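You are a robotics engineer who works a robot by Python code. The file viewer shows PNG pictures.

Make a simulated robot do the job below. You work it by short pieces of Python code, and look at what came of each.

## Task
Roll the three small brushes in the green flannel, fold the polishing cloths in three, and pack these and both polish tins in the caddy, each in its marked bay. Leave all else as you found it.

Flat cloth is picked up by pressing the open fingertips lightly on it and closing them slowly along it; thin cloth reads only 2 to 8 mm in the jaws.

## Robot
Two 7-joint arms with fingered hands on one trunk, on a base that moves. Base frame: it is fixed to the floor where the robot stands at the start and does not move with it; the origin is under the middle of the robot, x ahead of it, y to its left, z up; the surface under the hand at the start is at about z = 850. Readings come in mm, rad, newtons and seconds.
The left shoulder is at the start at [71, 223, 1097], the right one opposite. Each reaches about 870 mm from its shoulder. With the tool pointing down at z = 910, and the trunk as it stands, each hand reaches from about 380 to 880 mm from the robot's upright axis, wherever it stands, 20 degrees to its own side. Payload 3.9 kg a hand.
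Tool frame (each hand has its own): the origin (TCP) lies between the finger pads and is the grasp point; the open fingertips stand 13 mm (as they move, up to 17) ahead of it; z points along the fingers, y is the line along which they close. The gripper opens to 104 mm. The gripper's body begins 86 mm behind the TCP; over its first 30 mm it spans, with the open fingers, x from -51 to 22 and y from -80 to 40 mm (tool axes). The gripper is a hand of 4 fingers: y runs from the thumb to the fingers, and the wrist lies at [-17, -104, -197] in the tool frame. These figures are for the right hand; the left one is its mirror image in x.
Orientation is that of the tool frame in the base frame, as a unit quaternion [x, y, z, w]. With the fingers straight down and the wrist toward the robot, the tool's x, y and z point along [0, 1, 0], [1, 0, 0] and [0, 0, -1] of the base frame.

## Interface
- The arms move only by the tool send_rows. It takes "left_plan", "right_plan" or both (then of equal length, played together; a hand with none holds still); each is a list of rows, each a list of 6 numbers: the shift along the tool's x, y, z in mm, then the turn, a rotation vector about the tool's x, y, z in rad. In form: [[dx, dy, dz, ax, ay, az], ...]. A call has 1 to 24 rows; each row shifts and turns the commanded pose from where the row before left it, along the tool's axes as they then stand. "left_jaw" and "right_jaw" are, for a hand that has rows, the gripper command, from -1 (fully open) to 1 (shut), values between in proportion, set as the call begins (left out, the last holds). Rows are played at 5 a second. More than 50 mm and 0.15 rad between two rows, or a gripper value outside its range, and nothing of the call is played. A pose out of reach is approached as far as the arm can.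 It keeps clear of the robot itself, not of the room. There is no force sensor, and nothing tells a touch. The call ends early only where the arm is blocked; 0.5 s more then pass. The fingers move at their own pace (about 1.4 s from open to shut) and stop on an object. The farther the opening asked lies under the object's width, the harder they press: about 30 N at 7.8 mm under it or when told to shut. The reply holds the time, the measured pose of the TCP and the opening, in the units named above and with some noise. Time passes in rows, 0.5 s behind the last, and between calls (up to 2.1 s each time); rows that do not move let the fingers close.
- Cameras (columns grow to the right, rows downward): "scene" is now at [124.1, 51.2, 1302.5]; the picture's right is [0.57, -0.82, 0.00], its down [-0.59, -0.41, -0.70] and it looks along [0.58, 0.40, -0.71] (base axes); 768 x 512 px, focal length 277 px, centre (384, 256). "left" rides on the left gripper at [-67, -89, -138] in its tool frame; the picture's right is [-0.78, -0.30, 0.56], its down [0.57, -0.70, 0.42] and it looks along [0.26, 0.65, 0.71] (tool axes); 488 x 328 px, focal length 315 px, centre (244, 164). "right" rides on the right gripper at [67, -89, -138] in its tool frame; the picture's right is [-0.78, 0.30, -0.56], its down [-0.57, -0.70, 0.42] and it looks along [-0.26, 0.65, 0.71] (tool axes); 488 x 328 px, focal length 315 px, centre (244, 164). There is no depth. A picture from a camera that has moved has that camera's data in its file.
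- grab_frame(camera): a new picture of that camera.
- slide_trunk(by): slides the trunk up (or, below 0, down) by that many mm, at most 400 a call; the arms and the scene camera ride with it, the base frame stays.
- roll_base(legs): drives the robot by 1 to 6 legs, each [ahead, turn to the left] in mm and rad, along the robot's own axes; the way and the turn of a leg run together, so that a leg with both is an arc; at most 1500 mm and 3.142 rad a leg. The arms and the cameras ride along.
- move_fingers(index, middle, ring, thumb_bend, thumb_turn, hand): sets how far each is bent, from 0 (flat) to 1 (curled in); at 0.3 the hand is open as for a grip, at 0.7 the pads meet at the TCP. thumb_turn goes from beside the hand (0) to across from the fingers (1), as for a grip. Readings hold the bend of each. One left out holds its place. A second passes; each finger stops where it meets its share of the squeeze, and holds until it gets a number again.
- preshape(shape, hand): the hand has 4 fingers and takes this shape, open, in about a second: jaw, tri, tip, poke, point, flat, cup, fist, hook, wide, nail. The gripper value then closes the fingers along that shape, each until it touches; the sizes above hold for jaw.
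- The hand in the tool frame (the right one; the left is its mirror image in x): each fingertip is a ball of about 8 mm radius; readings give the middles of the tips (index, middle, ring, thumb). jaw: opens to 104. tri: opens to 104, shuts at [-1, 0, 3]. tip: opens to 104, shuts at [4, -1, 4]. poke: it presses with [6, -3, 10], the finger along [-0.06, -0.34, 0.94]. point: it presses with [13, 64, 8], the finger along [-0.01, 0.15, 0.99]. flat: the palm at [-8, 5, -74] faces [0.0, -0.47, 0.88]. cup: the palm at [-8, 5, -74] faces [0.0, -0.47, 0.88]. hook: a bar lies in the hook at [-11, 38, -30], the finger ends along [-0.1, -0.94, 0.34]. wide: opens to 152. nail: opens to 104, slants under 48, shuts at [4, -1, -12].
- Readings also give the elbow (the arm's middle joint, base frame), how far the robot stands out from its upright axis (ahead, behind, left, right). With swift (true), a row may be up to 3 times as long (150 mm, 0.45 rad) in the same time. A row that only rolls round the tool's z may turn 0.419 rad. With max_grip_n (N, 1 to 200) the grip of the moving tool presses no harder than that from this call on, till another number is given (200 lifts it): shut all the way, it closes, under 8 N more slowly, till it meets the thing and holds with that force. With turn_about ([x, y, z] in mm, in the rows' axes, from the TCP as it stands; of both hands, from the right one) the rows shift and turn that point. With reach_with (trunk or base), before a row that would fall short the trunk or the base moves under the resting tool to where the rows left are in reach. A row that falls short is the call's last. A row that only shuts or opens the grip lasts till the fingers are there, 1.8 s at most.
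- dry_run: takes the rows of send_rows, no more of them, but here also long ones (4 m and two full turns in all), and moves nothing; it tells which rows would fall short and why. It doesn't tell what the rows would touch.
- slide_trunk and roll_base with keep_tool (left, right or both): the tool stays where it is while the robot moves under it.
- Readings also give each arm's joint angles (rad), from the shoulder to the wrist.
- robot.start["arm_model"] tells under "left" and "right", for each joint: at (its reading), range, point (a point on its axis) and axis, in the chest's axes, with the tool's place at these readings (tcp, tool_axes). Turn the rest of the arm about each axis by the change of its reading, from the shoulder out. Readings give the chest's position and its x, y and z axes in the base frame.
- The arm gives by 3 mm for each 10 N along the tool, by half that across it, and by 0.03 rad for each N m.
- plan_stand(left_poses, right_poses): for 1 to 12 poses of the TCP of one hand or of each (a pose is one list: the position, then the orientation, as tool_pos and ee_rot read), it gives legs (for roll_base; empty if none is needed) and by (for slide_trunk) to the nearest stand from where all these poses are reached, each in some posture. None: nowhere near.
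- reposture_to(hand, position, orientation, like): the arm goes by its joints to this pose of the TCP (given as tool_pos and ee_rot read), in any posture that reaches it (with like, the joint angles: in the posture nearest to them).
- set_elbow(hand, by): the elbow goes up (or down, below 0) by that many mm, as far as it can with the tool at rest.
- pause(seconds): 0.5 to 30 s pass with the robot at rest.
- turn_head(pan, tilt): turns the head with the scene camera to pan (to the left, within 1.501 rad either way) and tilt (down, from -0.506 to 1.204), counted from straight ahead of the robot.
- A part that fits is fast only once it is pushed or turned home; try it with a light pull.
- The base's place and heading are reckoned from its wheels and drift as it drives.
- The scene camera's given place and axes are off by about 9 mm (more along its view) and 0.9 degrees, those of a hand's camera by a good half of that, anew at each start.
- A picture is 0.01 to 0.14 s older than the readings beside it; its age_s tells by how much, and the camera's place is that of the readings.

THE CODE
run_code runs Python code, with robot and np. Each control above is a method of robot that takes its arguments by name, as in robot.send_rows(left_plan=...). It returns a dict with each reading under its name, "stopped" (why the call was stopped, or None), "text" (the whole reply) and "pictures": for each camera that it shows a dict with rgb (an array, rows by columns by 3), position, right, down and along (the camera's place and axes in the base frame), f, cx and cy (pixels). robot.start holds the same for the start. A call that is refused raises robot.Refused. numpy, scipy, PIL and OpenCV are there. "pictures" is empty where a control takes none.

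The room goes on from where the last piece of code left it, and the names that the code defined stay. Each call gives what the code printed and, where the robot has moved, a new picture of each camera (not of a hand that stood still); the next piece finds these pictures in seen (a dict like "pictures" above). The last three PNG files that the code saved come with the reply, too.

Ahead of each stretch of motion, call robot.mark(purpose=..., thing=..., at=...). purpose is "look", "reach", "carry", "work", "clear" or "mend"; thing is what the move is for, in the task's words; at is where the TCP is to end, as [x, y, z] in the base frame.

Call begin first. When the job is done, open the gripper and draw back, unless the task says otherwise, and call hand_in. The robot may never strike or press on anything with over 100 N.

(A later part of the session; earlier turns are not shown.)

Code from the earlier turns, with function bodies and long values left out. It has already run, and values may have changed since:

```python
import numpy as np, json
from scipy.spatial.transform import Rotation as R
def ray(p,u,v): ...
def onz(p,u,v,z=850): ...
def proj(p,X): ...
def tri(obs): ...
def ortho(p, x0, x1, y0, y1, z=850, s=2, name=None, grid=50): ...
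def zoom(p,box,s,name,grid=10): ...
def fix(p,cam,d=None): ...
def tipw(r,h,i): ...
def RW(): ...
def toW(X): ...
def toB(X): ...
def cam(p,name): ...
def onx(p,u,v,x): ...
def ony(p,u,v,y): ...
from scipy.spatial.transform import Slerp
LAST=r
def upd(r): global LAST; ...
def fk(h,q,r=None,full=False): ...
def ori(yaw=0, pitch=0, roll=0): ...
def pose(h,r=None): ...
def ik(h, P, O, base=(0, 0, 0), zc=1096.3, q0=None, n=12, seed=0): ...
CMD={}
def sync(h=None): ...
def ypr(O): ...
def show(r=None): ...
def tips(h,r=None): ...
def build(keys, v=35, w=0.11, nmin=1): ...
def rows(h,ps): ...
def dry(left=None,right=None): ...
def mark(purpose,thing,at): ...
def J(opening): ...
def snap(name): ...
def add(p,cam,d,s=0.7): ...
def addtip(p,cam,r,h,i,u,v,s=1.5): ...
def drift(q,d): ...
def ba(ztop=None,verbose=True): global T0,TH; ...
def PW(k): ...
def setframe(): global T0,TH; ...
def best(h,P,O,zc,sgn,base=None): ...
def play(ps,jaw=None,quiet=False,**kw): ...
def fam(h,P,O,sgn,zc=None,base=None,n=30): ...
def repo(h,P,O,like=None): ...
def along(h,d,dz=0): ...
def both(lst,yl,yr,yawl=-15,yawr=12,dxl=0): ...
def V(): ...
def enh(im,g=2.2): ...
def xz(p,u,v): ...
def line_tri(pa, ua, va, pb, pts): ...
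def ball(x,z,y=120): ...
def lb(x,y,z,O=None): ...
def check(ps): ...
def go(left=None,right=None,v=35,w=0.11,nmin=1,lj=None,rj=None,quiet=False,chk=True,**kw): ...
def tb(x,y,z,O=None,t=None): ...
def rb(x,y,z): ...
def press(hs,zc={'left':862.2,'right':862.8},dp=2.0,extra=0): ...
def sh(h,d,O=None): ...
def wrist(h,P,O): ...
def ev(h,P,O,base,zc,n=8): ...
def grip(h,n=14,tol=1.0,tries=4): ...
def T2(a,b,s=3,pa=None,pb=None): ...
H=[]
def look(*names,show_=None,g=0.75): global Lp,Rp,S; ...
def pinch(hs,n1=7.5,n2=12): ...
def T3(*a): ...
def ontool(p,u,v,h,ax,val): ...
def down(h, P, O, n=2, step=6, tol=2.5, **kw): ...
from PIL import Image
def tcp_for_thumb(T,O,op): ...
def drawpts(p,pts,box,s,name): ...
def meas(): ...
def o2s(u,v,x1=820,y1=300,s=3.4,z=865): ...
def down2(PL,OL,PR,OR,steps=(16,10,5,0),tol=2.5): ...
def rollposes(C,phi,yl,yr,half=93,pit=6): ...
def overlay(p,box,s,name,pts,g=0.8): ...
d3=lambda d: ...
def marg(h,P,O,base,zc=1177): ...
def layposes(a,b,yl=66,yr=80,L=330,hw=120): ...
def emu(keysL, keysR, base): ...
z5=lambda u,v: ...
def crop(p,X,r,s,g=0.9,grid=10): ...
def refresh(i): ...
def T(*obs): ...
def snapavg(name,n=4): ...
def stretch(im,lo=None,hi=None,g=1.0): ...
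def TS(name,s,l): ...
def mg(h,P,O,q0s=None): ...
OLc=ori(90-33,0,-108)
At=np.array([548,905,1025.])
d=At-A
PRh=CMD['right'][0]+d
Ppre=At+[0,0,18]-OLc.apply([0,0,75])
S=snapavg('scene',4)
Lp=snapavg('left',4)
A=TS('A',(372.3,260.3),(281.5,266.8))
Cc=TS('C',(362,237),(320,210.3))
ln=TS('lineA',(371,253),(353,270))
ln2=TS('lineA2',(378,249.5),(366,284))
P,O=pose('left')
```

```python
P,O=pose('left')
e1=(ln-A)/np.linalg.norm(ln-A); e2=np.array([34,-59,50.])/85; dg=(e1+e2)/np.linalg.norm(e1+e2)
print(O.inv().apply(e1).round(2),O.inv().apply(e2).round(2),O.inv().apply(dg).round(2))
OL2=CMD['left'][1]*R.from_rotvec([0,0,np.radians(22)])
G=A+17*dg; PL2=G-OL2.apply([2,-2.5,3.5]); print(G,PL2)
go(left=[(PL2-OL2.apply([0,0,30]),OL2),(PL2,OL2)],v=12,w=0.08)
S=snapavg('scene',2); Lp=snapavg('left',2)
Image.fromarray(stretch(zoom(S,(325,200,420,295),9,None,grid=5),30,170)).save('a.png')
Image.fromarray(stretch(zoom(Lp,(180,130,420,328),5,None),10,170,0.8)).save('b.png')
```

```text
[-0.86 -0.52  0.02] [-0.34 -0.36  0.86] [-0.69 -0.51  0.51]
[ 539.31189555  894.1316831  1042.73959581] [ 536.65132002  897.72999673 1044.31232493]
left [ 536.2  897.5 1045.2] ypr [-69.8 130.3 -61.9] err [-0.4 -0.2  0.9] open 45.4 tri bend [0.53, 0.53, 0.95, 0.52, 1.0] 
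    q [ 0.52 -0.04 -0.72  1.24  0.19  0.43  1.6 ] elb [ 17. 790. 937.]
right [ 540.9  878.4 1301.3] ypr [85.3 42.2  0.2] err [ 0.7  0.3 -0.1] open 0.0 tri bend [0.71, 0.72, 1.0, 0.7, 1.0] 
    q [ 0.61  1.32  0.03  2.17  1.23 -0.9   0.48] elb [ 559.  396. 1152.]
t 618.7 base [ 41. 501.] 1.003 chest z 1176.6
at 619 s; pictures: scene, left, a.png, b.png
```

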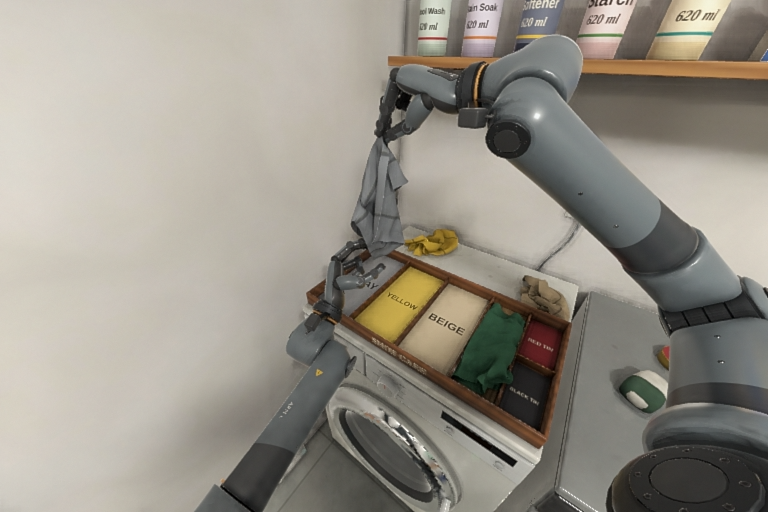

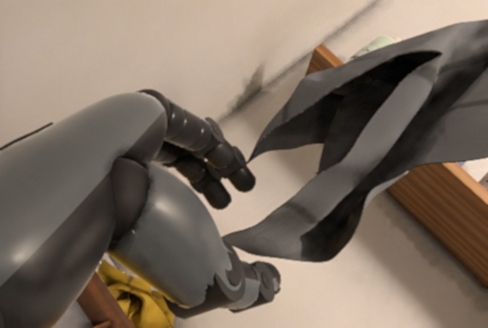

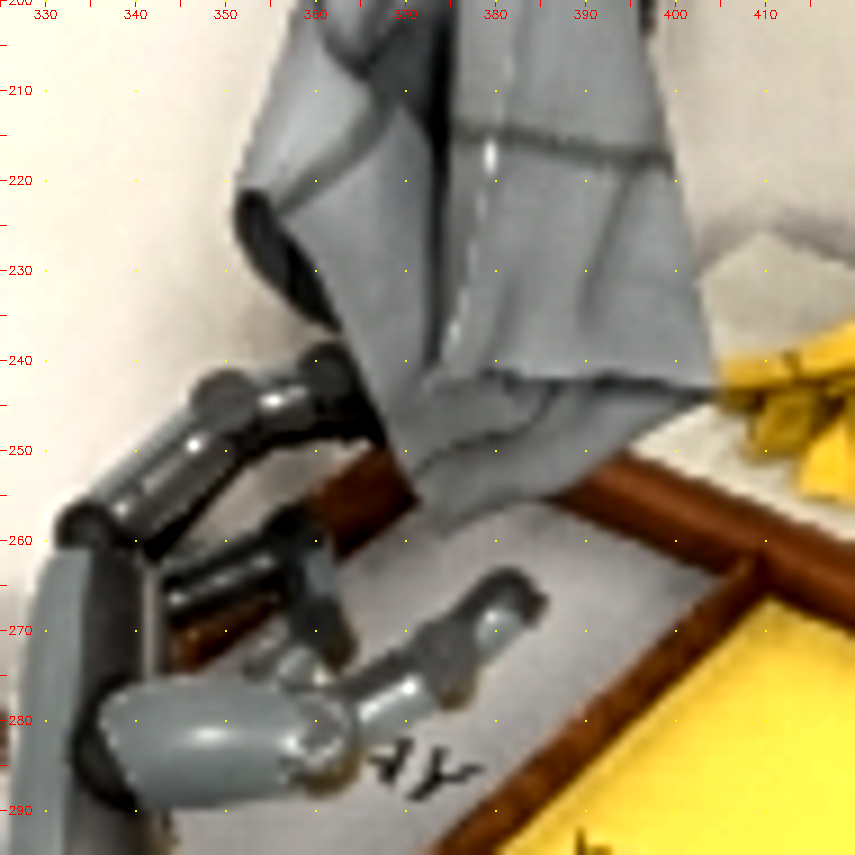

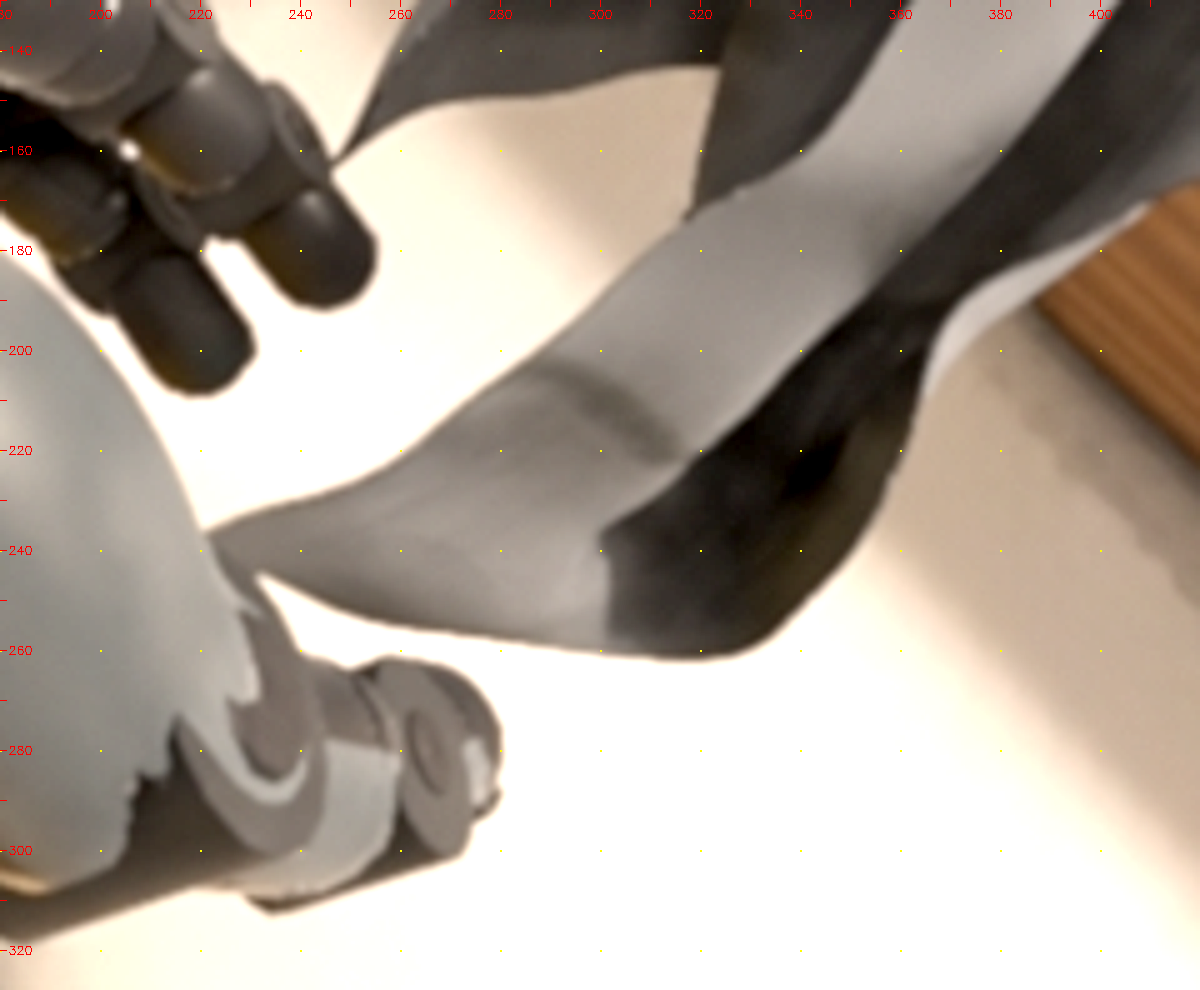

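```python
P,O=pose('left'); Gc=P+O.apply([2,-2.5,3.5])
print('G in scene',proj(S,Gc).round(1),'left',proj(Lp,Gc).round(1),'A pred',proj(Lp,A).round(1))
print('tips in scene',[proj(S,t).round(1).tolist() for t in tips('left')])
l_old=H[-3]
ln3,e=tri([(S,371,252.7),(Lp,287,203),(l_old,353,270)]); print(O.inv().apply(ln3-P).round(1),np.round(e,1).tolist())
A3,e=tri([(S,373,260.3),(Lp,216,238),(l_old,281.5,266.8)]); print(O.inv().apply(A3-P).round(1),np.round(e,1).tolist())
h3,e=line_tri(S,385,255.5,Lp,[(231,245),(260,255),(300,260),(325,262),(345,245)]); print(O.inv().apply(h3-P).round(1),e)
```

```text
G in scene [375.8 257.2] left [247.6 232.9] A pred [217.4 236.8]
tips in scene [[369.4, 243.0], [370.0, 248.0], [355.5, 275.5], [381.5, 267.7]]
[-31.1  -5.8  -4.3] [[-0.0, 0.2], [3.3, -0.2], [-2.5, -1.5]]
[18.4  1.1 -4.1] [[0.1, 0.4], [0.9, 0.2], [-0.1, -1.5]]
[14.2 -2.6 24.6] 0.05
at 619 s; pictures: none, as the robot has not moved
```

```python
PL2=PL2+OL2.apply([1,0,5])
go(left=[(PL2,OL2)],nmin=6,lj=1,max_grip_n=14,quiet=True)
grip('left',16)
S=snapavg('scene',2); Lp=snapavg('left',2)
Image.fromarray(stretch(zoom(S,(325,200,420,295),9,None,grid=5),30,170)).save('a.png')
Image.fromarray(stretch(zoom(Lp,(180,130,420,328),5,None),10,170,0.8)).save('b.png')
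```

```text
open 0.1 [0.7, 0.72, 1.0, 0.7, 1.0] 625.3
at 626 s; pictures: scene, left, a.png, b.png
```

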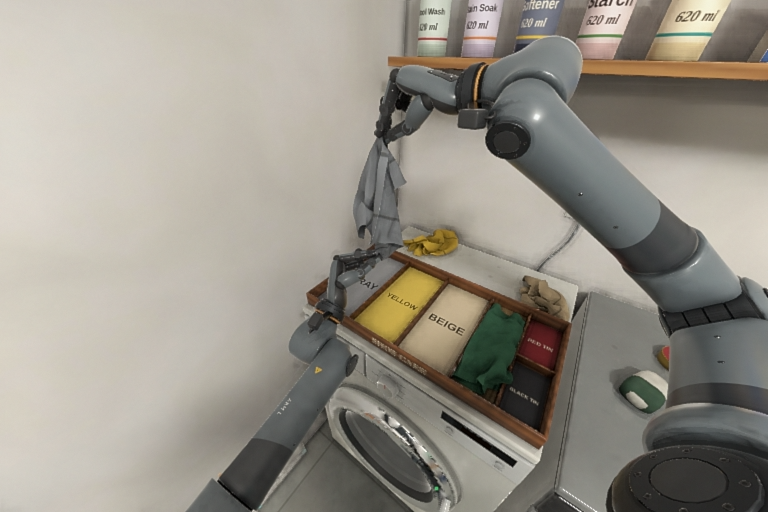

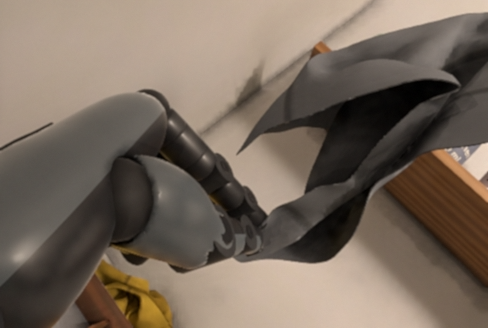

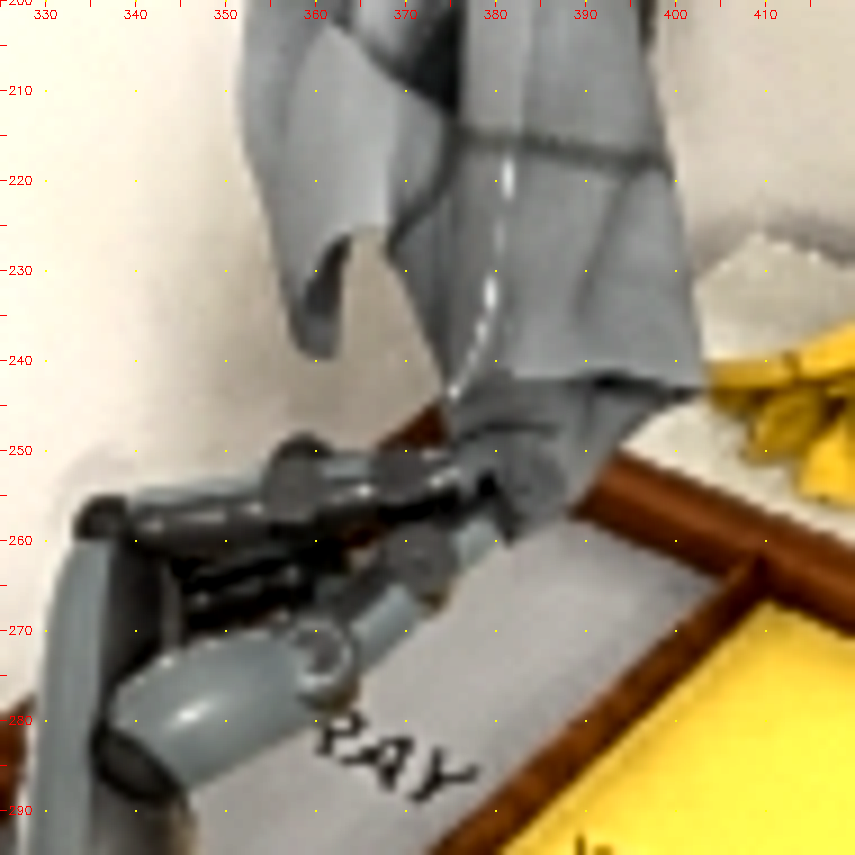

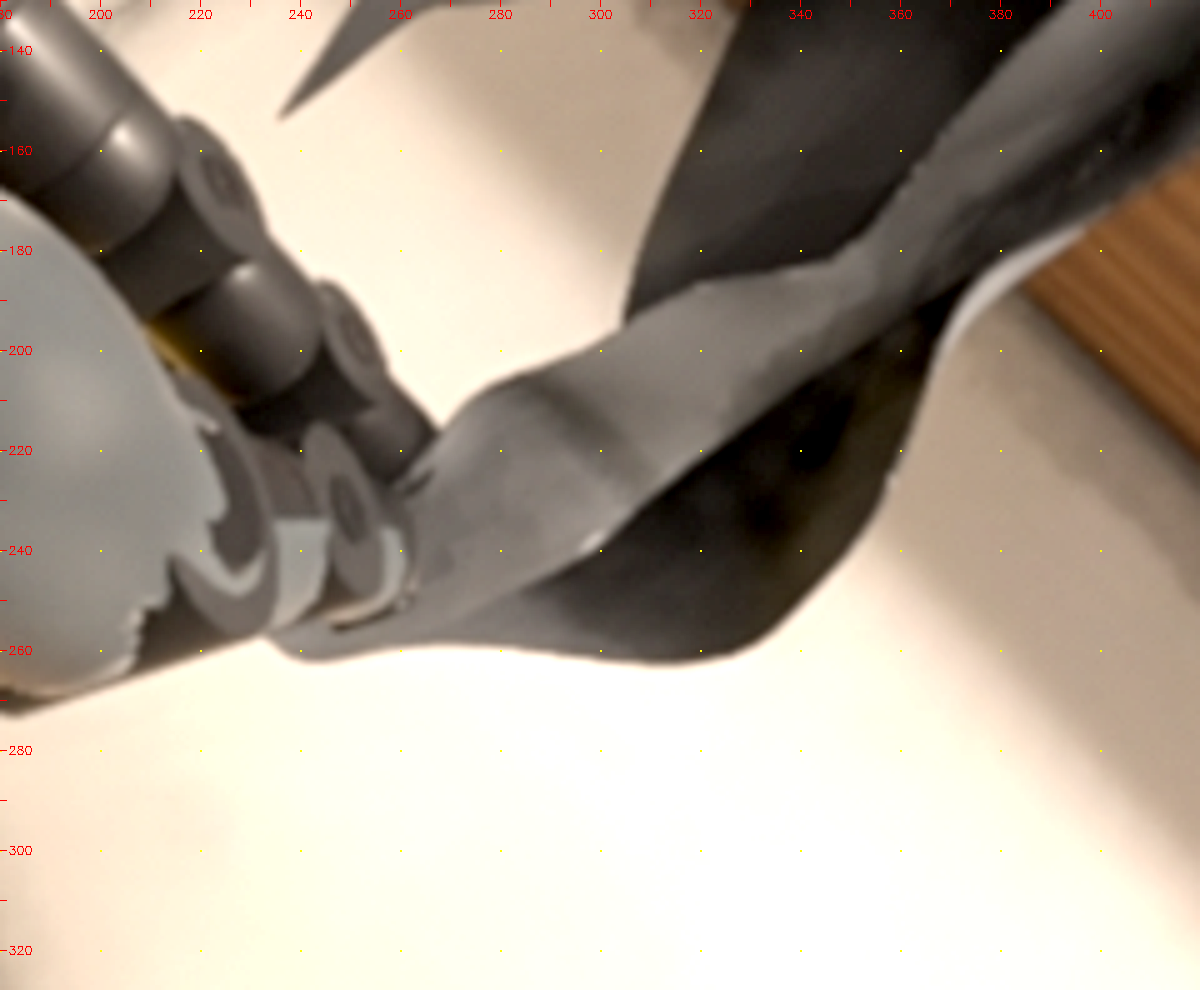

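```python
mark('work','gray polishing cloth: hang it from one corner',(545,895,1295))
kl=[(np.array([532,903,1110]),ori(30,45,-55)),(np.array([535,903,1220]),ori(8,60,-22)),(np.array([545,895,1295]),ori(0,62,0))]
kr=[(np.array([595,775,1250]),ori(85,42)),(np.array([630,745,1170]),ori(88,42)),(np.array([630,765,1125]),ori(90,42,8))]
for k in kl: print(mg('left',*k), (CMD['left'][1].inv()*k[1]).magnitude().round(2))
go(left=kl,right=kr,v=25,w=0.1)
look('scene')
Image.fromarray(stretch(zoom(S,(280,80,520,300),5,None,grid=10),20,200)).save('a.png')
```

```text
Traceback (most recent call last):
  File "code264", line 4, in <module>
    for k in kl: print(mg('left',*k), (CMD['left'][1].inv()*k[1]).magnitude().round(2))
                                      ^^^^^^^^^^^^^^^^^^^^^^^^^^^^^^^^^^^^^^^^^^^^^
AttributeError: 'float' object has no attribute 'round'
at 626 s; pictures: none, as the robot has not moved
```

```python
for k in kl: print(mg('left',*k), round((CMD['left'][1].inv()*k[1]).magnitude(),2))
print(ypr(CMD['left'][1]),CMD['left'][1].as_matrix().round(2))
for k in kl: print(k[1].as_matrix().round(2))
```

```text
(np.float64(0.11), [0.5, -0.3, -0.6, 1.7, -0.3, -0.7, 1.2], [54.0, 734.0, 940.0]) 0.84
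(np.float64(0.64), [0.9, 0.2, -0.7, 1.8, 0.0, -0.6, 1.1], [24.0, 903.0, 1026.0]) 1.15
(np.float64(0.85), [1.3, 0.5, -0.9, 1.7, 0.2, -0.3, 1.1], [11.0, 961.0, 1147.0]) 1.46
[-70.41034618 130.9371415  -61.86078042] [[ 0.44  0.41  0.8 ]
 [ 0.16  0.84 -0.52]
 [-0.88  0.36  0.31]]
[[-0.29  0.32  0.9 ]
 [ 0.5   0.86 -0.15]
 [-0.82  0.41 -0.41]]
[[-0.13  0.45  0.88]
 [ 0.92  0.39 -0.06]
 [-0.37  0.8  -0.46]]
[[ 0.    0.47  0.88]
 [ 1.    0.    0.  ]
 [ 0.    0.88 -0.47]]
at 626 s; pictures: none, as the robot has not moved
```

```python
OLh=ori(-8,62,0)
sl=Slerp([0,1],R.concatenate([CMD['left'][1],OLh]))
kl=[(np.array([535,903,1110]),sl(0.22)),(np.array([538,903,1220]),sl(0.65)),(np.array([545,895,1295]),OLh)]
go(left=kl,right=kr,v=25,w=0.1)
look('scene')
Image.fromarray(stretch(zoom(S,(280,80,520,300),5,None,grid=10),20,200)).save('a.png')
```

```text
left [ 546.4  893.4 1295. ] ypr [-7.7 62.1  0.1] err [ 1.4 -1.6  0. ] open 0.1 tri bend [0.7, 0.72, 1.0, 0.7, 1.0] 
    q [ 1.4   0.61 -1.06  1.57  0.12 -0.08  1.37] elb [-1.000e+00  9.680e+02  1.181e+03]
right [ 630.9  768.  1125.2] ypr [89.9 42.1  7.6] err [0.9 3.  0.2] open 0.0 tri bend [0.71, 0.72, 1.0, 0.7, 1.0] 
    q [-0.02  0.86  0.55  2.14  1.6  -1.01 -0.24] elb [ 473.  331. 1000.]
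t 631.2 base [ 41. 501.] 1.003 chest z 1177.5
at 631 s; pictures: scene, right, left, a.png
```

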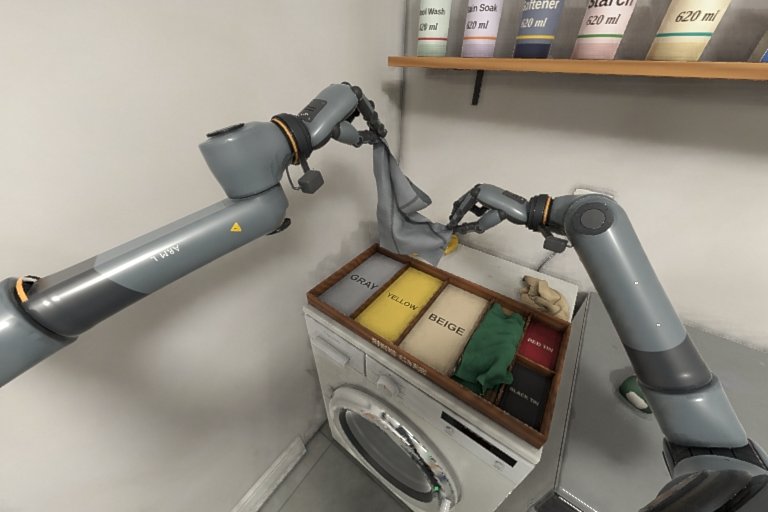

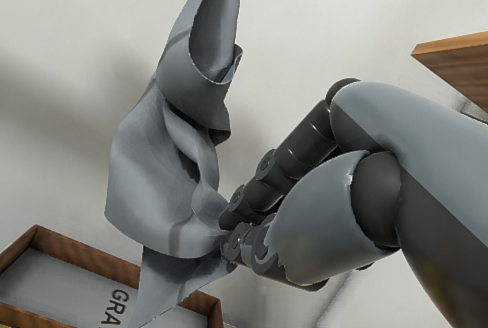

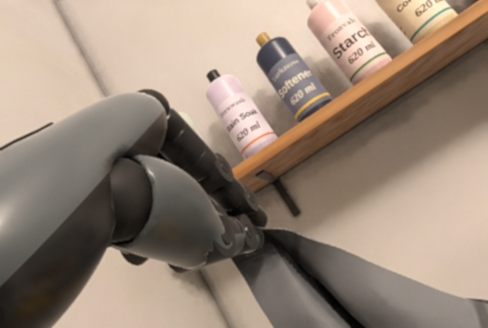

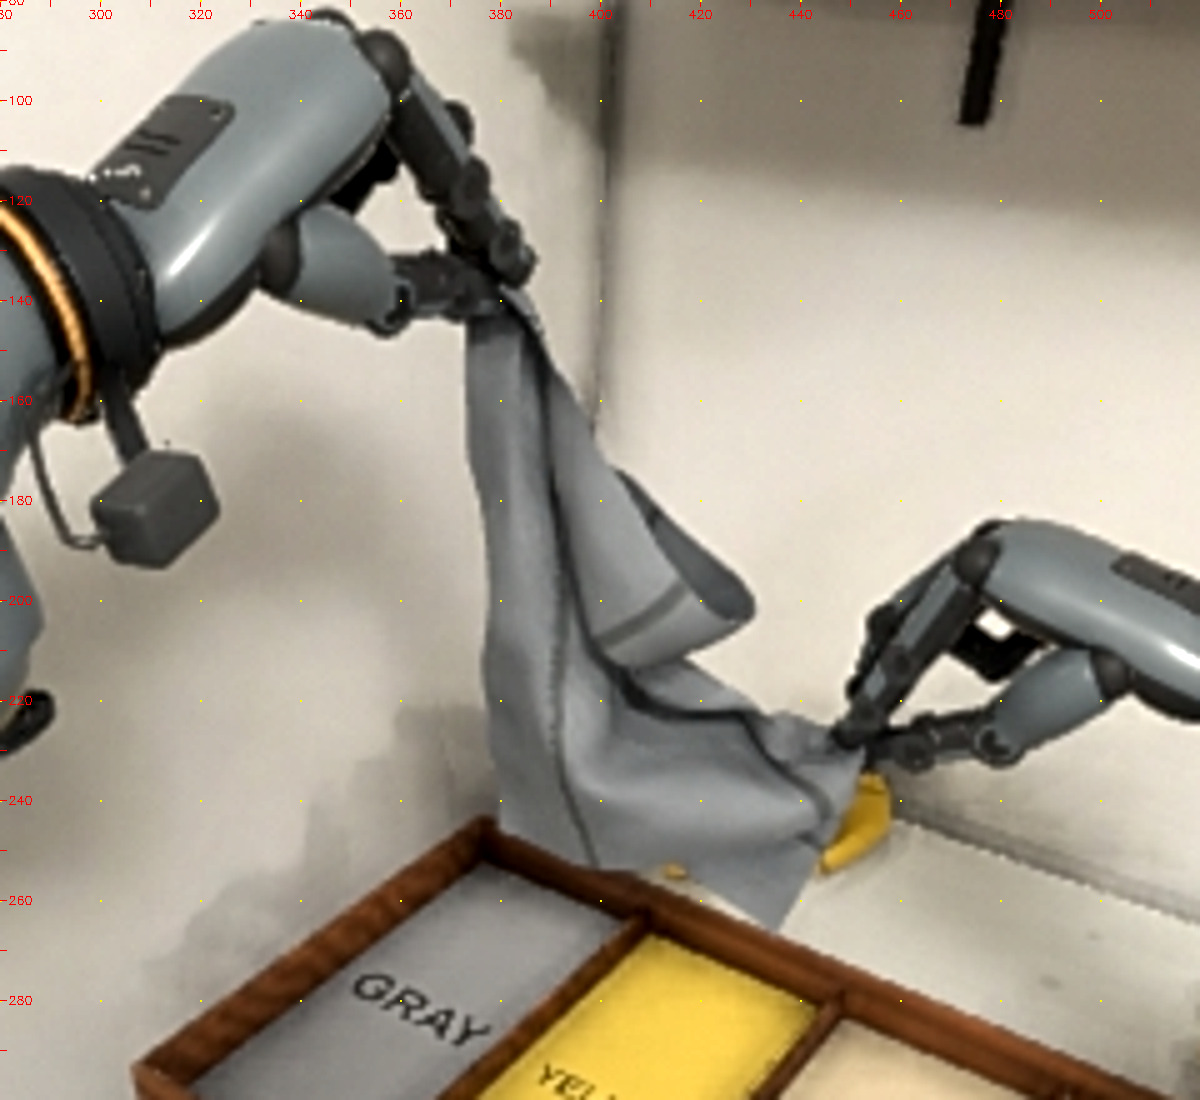

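```python
go(right=[(np.array([625,745,1105]),ori(92,42,15)),(np.array([600,700,1075]),ori(95,40,28))],v=12,rj=J(45))
look('scene','right')
Image.fromarray(stretch(zoom(S,(300,100,520,320),5,None,grid=10),20,200)).save('a.png')
```

```text
left [ 546.3  893.4 1295. ] ypr [-7.7 62.1  0.1] err [ 1.3 -1.6  0. ] open 0.1 tri bend [0.7, 0.72, 1.0, 0.7, 1.0] 
    q [ 1.4   0.61 -1.06  1.57  0.12 -0.07  1.37] elb [-1.000e+00  9.680e+02  1.177e+03]
right [ 600.6  700.3 1074.7] ypr [94.9 40.1 27.7] err [ 0.6  0.3 -0.3] open 44.2 tri bend [0.52, 0.52, 0.95, 0.53, 1.0] 
    q [-0.18  0.74  0.7   2.12  1.88 -1.21 -0.2 ] elb [432. 302. 980.]
t 635.6 base [ 41. 501.] 1.003 chest z 1177.5
at 636 s; pictures: scene, right, r.png, a.png
```

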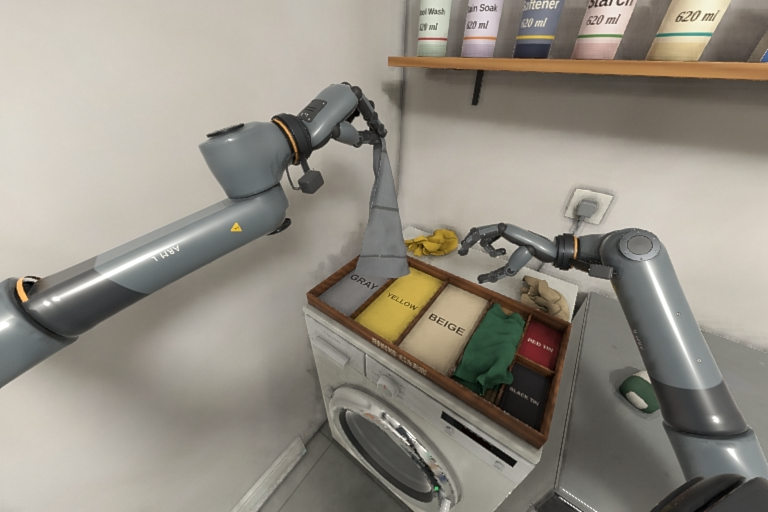

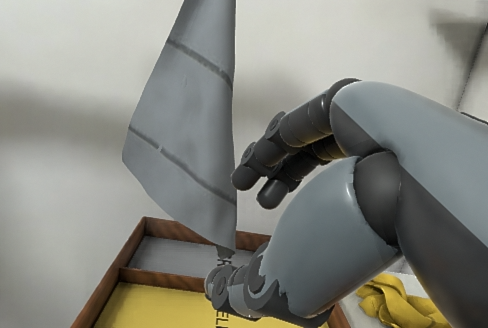

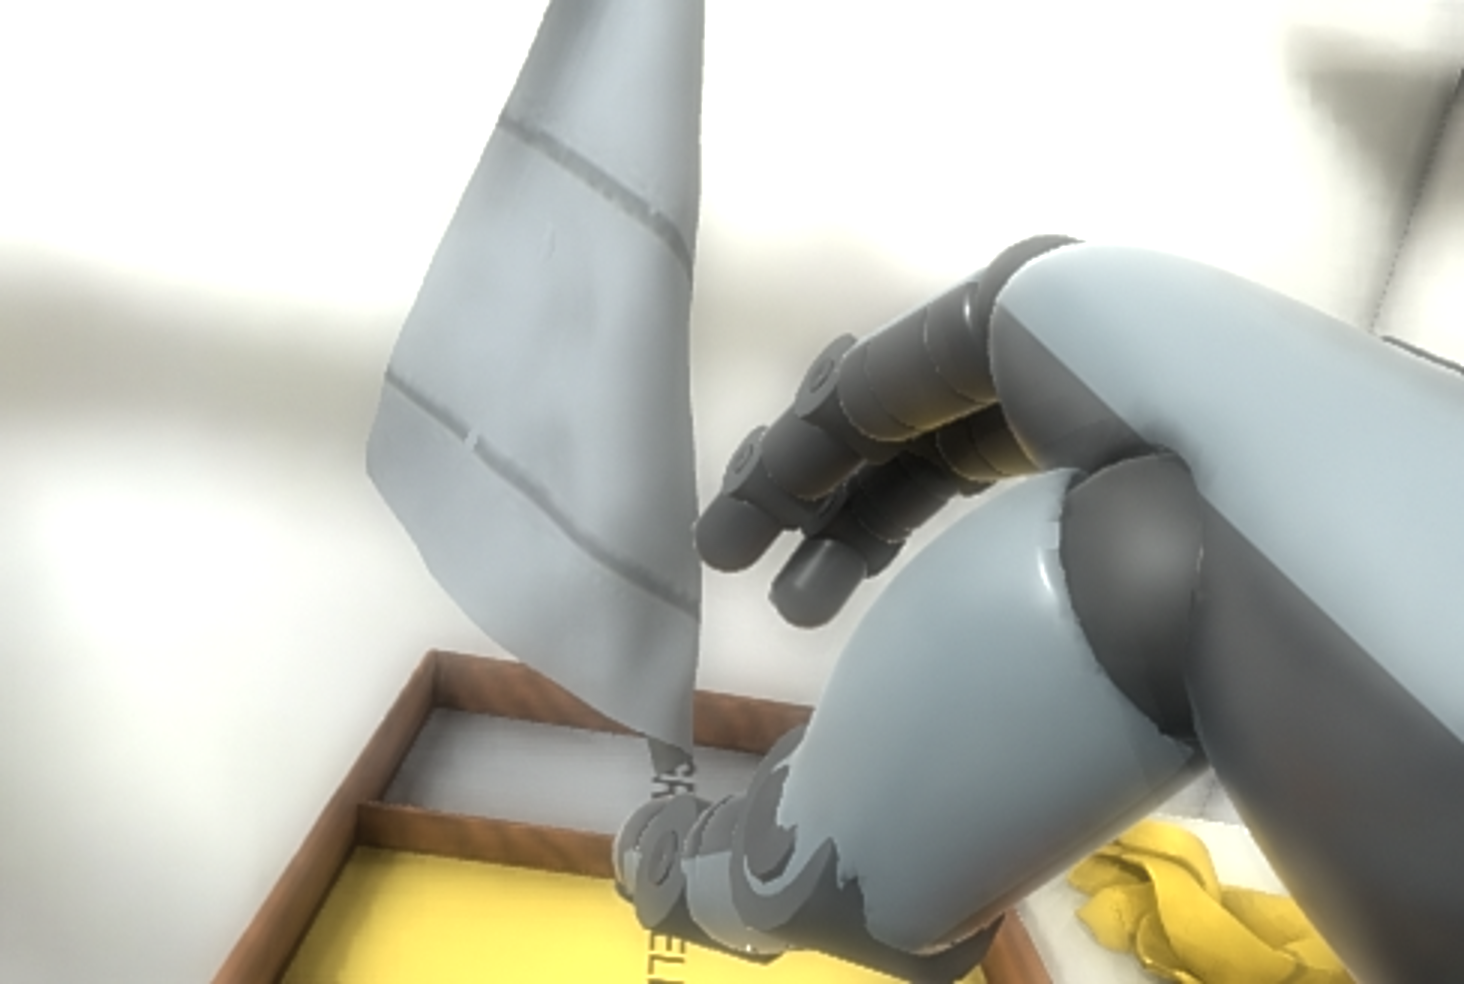

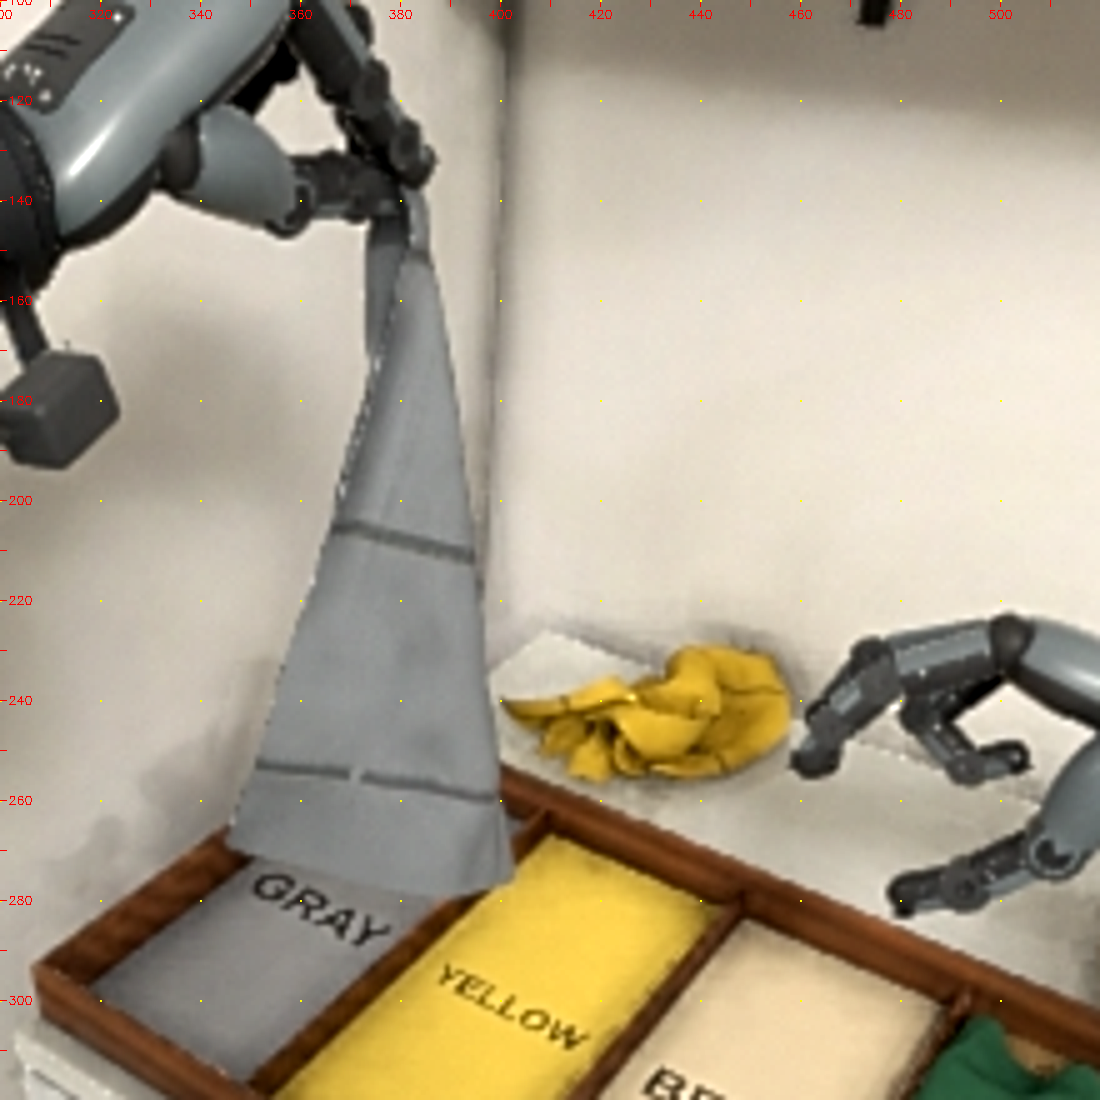

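```python
S=snapavg('scene',2); Rp=snapavg('right',2); Lp=snapavg('left',2)
Image.fromarray(stretch(zoom(S,(330,115,430,310),6,None,grid=10),20,190)).save('a.png')
Image.fromarray(stretch(zoom(Rp,(90,0,290,328),4,None,grid=10),20,200)).save('b.png')
Image.fromarray(stretch(zoom(Lp,(190,190,488,328),4,None,grid=10),20,200)).save('c.png')
```

```text
at 638 s; pictures: a.png, b.png, c.png
```

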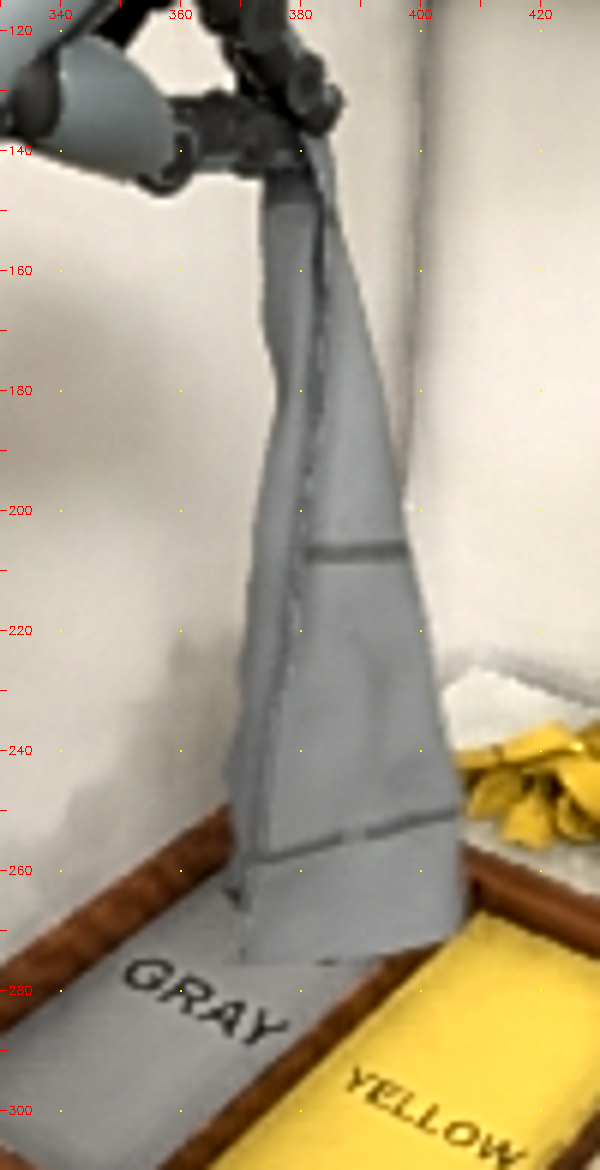

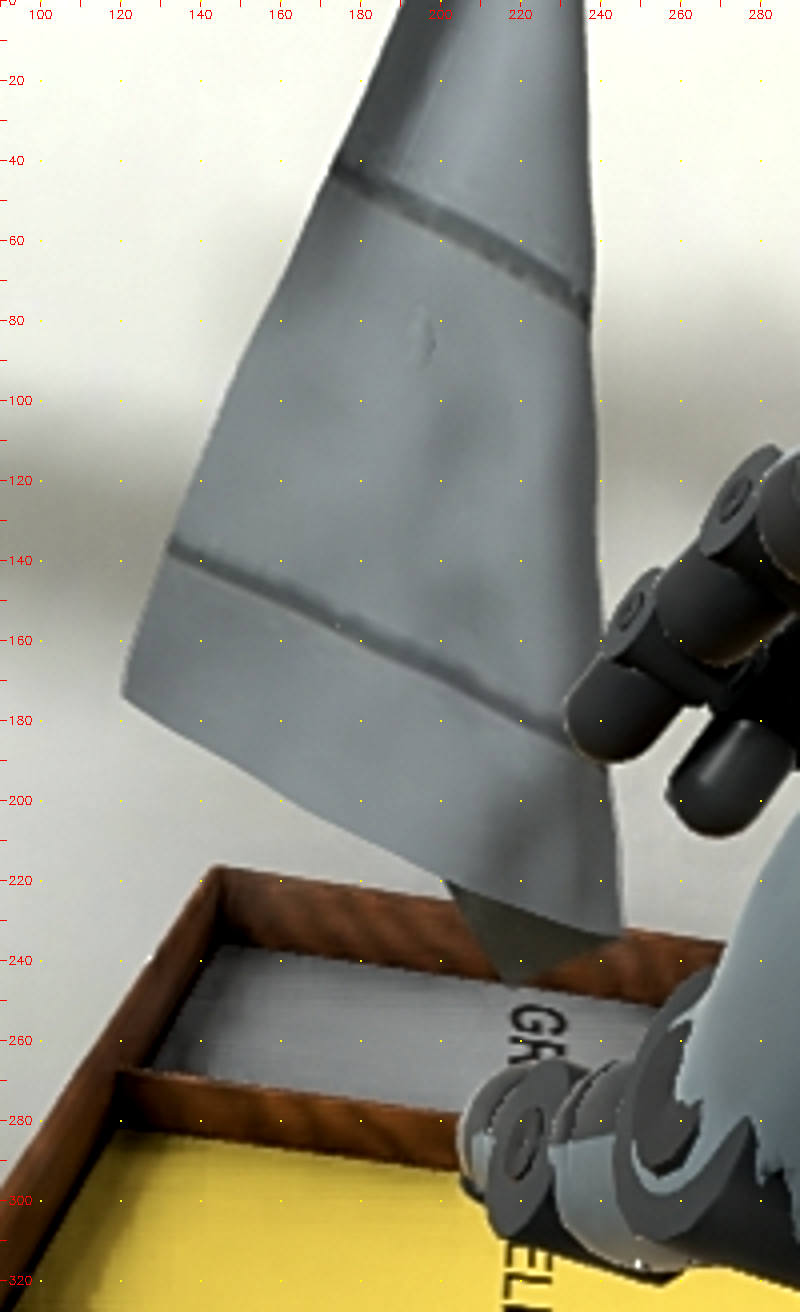

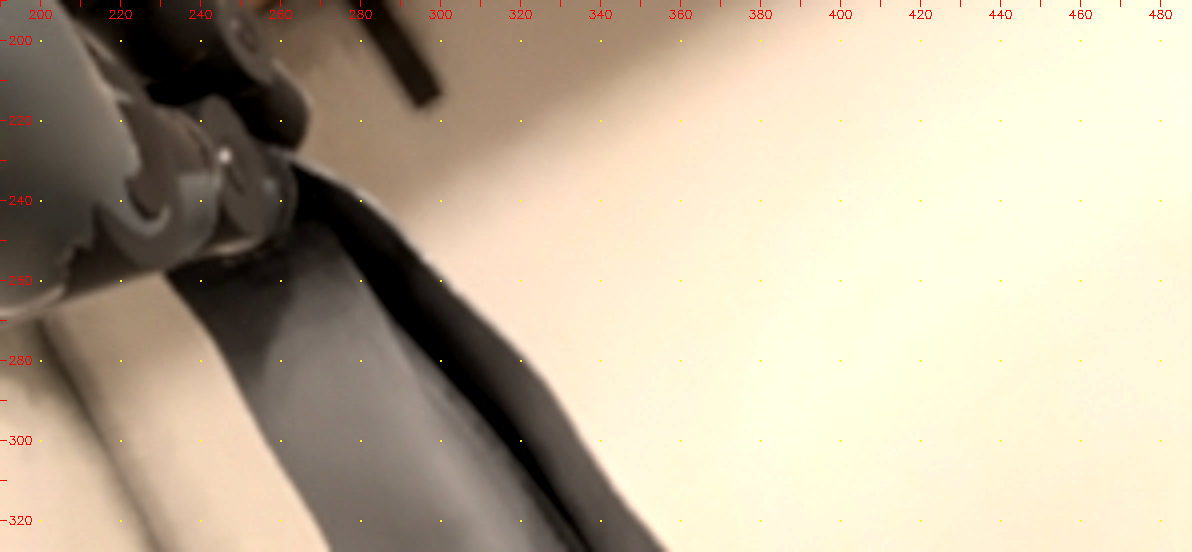

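```python
def TR(name,s,r):
    P,e=tri([(S,*s),(Rp,*r)]); print(name,P.round(1),np.round(e,1).tolist()); return P
Cc=TR('C',(370.5,275.7),(120.5,173.5))
l3=TR('l3',(372,258.7),(132,136.5))
l2=TR('l2',(380.5,207.3),(173,41.5))
gap=TR('gap',(389,254),(175,156))
fo=TR('fold',(408,268),(245.5,234))
Dd=TR('D',(369.5,266.5),(219,246.5))
Pn=pose('left')[0]+pose('left')[1].apply([2,-2.5,3.5])
print([round(np.linalg.norm(a-b)) for a,b in ((Pn,l2),(l2,l3),(l3,Cc),(Pn,Cc),(Pn,Dd),(Cc,fo),(fo,Dd))])
o,d=ray(S,367,246)
for t in np.arange(520,680,20): X=o+d*t; print(X.round(),round(np.linalg.norm(X-Pn)),proj(Rp,X).round())
```

```text
C [ 483.8  866.1 1038.2] [[0.1, 1.6], [2.2, -2.4]]
l3 [ 490.6  867.3 1078. ] [[-0.0, 1.0], [1.3, -1.5]]
l2 [ 519.4  869.1 1176.6] [[-0.3, 1.1], [1.3, -1.7]]
gap [ 537.   858.3 1067.2] [[-0.1, 0.7], [1.0, -1.2]]
fold [620.4 856.2 987.1] [[0.1, -2.2], [-3.2, 3.9]]
D [610.1 967.6 923. ] [[0.3, 4.9], [5.3, -7.6]]
[121, 103, 40, 263, 380, 146, 129]
[ 482.  872. 1113.] 192 [130.  99.]
[ 495.  883. 1102.] 197 [144. 111.]
[ 508.  893. 1091.] 205 [158. 123.]
[ 521.  904. 1079.] 214 [170. 133.]
[ 534.  914. 1068.] 224 [181. 143.]
[ 547.  925. 1057.] 236 [192. 151.]
[ 560.  935. 1046.] 248 [202. 160.]
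[ 573.  945. 1035.] 262 [211. 167.]
at 638 s; pictures: none, as the robot has not moved
```

```python
def cam_at(p,Pold,Oold,Pnew,Onew):
    q=dict(p); Rr=Onew*Oold.inv(); q['position']=Pnew+Rr.apply(p['position']-Pold)
    for k in ('right','down','along'): q[k]=Rr.apply(p[k])
    return q
Pr,Or=pose('right')
Rold=cam_at(Rp,Pr,Or,np.array([630.9,768,1125.2]),ori(89.9,42.1,7.6))
Bo,e=tri([(S,380,246),(Rold,105,215)]); print(Bo.round(1),e,np.linalg.norm(Bo-Pn))
Lo,e=tri([(S,399,253),(Rold,143,245)]); print(Lo.round(1),e,np.linalg.norm(Bo-Lo))
S2=snap('scene'); R2=snap('right'); S3=snap('scene')
print(np.abs(S2['rgb'].astype(float)-S['rgb'])[130:280,360:410].mean(),np.abs(S2['rgb'].astype(float)-S3['rgb'])[130:280,360:410].mean())
S=snapavg('scene',4); Rp=snapavg('right',4)
Image.fromarray(stretch(zoom(S,(355,190,415,285),12,None,grid=5),30,150)).save('a.png')
Image.fromarray(stretch(zoom(Rp,(100,20,260,260),5,None,grid=10),20,200)).save('b.png')
```

```text
[ 560.4  896.2 1047. ] [array([0.7, 5.4]), array([11.1, -9.4])] 244.49837342933762
[ 595.9  869.7 1035. ] [array([-0. , -0.5]), array([-1.1,  0.9])] 45.85208865248524
5.305288888888889 0.8145777777777777
at 640 s; pictures: a.png, b.png
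```

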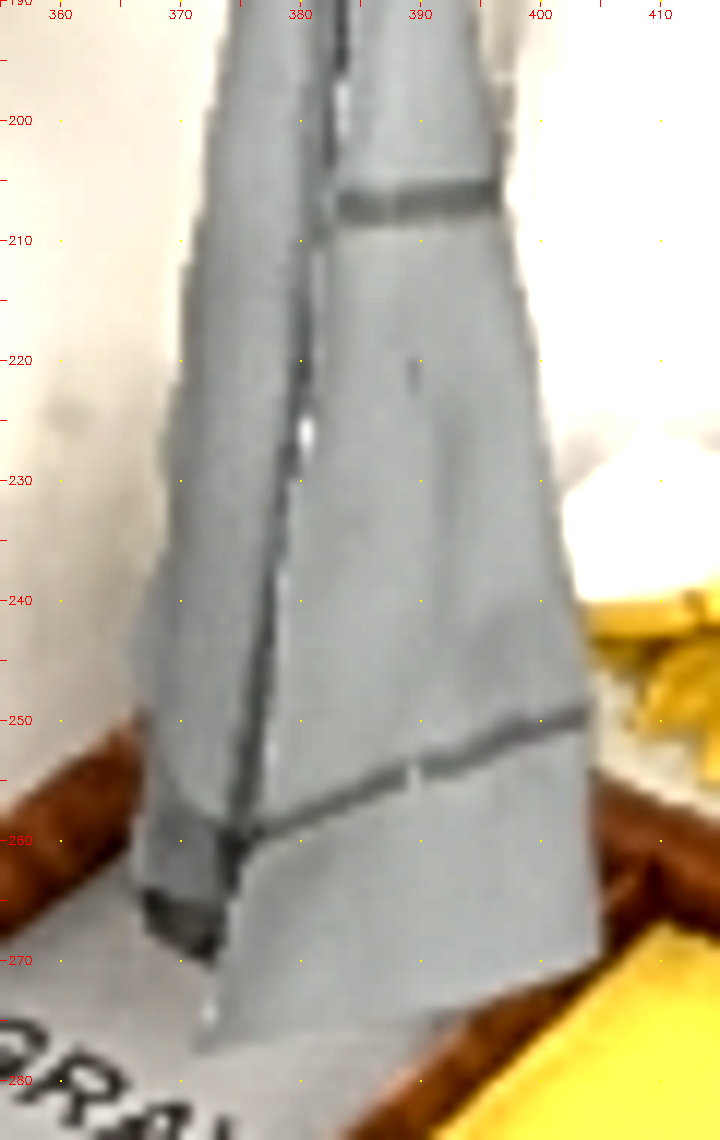

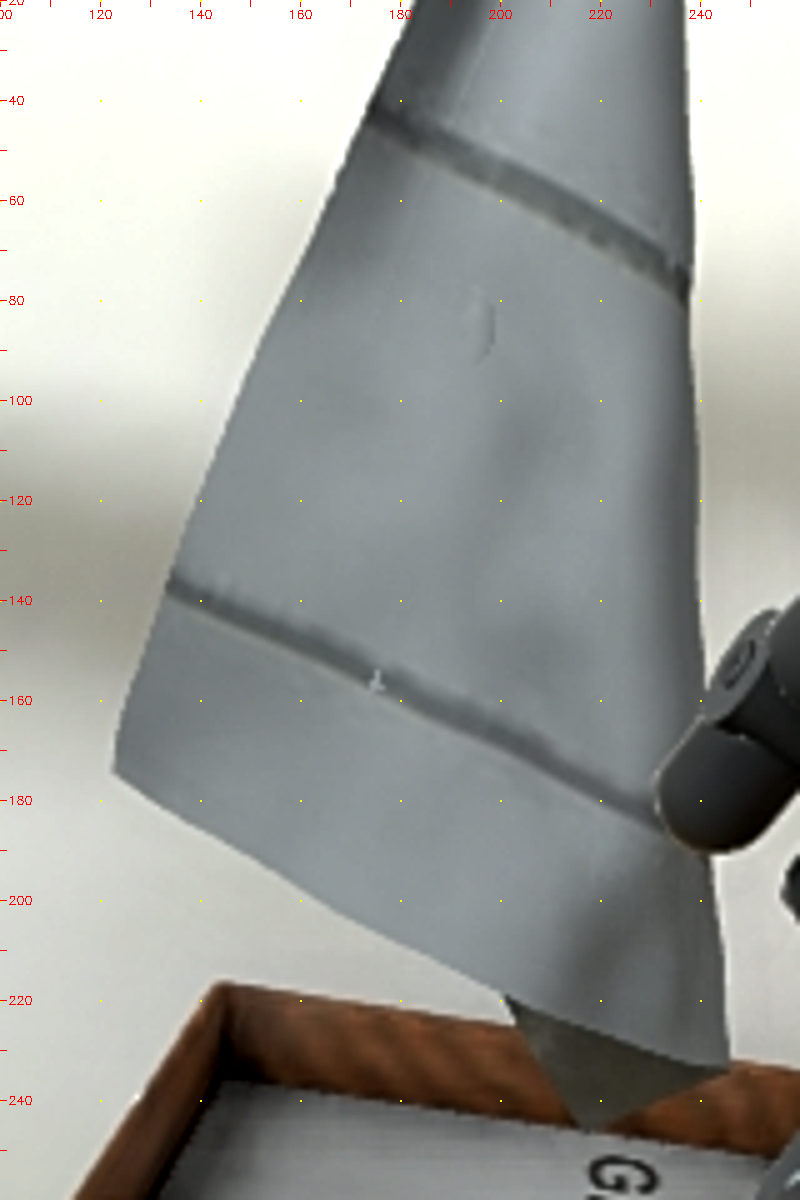

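```python
for yaw,p in ((60,40),(70,35),(80,35),(90,35)):
    print('L',yaw,p,mg('left',(530,945,1280),ori(yaw,p),q0s=[LAST['left_joint angles'],[1.4,0.2,-0.9,1.3,0.4,-1.4,1.1]]))
for hh in (75,90,105,120):
    print(hh,[(e,(lambda m:None if m is None else (float(m[0]),m[1],m[2]))(mg('right',(550,870,1040),ori(hh-90,0,90+e)))) for e in (0,25)])
```

```text
L 60 40 (np.float64(0.44), [1.8, 0.3, -1.2, 1.4, 0.5, -1.6, 1.5], [98.0, 900.0, 1272.0])
L 70 35 (np.float64(0.31), [1.9, 0.2, -1.2, 1.2, 0.6, -1.7, 1.5], [125.0, 867.0, 1284.0])
L 80 35 (np.float64(0.22), [1.9, 0.0, -1.2, 1.0, 0.5, -1.8, 1.5], [153.0, 829.0, 1277.0])
L 90 35 (np.float64(0.21), [2.0, -0.2, -1.2, 0.6, 0.5, -1.8, 1.5], [181.0, 765.0, 1271.0])
75 [(0, (0.03, [-0.2, -0.4, -0.1, 2.1, -1.0, -0.4, 2.2], [166.0, 483.0, 908.0])), (25, (0.03, [-0.2, -0.4, -0.1, 2.1, 1.2, 0.2, 0.2], [164.0, 477.0, 908.0]))]
90 [(0, (0.03, [-0.1, -0.4, -0.0, 2.2, -0.0, -0.5, 1.2], [174.0, 491.0, 906.0])), (25, (0.07, [-0.2, -0.3, 0.1, 2.2, 1.1, -0.2, 0.4], [178.0, 473.0, 902.0]))]
105 [(0, (0.25, [-0.1, 0.0, 0.0, 2.3, 0.5, -0.6, 1.2], [266.0, 431.0, 887.0])), (25, (0.37, [-0.2, 0.1, 0.0, 2.1, 1.4, -0.1, 0.7], [282.0, 400.0, 890.0]))]
120 [(0, (0.33, [-0.1, 0.5, 0.1, 2.2, 1.0, -0.5, 1.2], [382.0, 359.0, 923.0])), (25, (0.48, [-0.1, 0.2, 0.2, 2.0, 1.8, -0.4, 0.5], [327.0, 396.0, 896.0]))]
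at 640 s; pictures: none, as the robot has not moved
```

```python
mark('reach','second corner of the gray cloth',(545,870,1075))
ORc=ori(120-90,0,98)*R.from_rotvec([0,0,np.radians(-15)])
print(ORc.as_matrix().round(2))
print(mg('right',(600,775,1085),ORc),mg('right',(545,875,1080),ORc),mg('left',(525,925,1320),ori(75,42),q0s=[[1.8,0.3,-1.2,1.4,0.5,-1.6,1.5]]))
dry([(np.array([535,915,1310]),ori(33,52)),(np.array([525,925,1320]),ori(75,42))],[(np.array([600,730,1085]),Slerp([0,1],R.concatenate([CMD['right'][1],ORc]))(0.5)),(np.array([600,770,1085]),ORc)])
```

```text
[[-0.16  0.85 -0.5 ]
 [-0.25  0.45  0.86]
 [ 0.96  0.26  0.14]]
(np.float64(0.36), [-0.2, 0.4, 0.5, 2.2, 1.8, -0.6, 0.4], [356.0, 340.0, 919.0]) (np.float64(0.35), [-0.1, 0.4, 0.1, 2.2, 1.4, -0.4, 0.6], [373.0, 377.0, 914.0]) (np.float64(0.22), [2.0, 0.1, -1.2, 1.1, 0.5, -1.8, 1.5], [138.0, 841.0, 1298.0])
every row is in reach
at 640 s; pictures: scene
```

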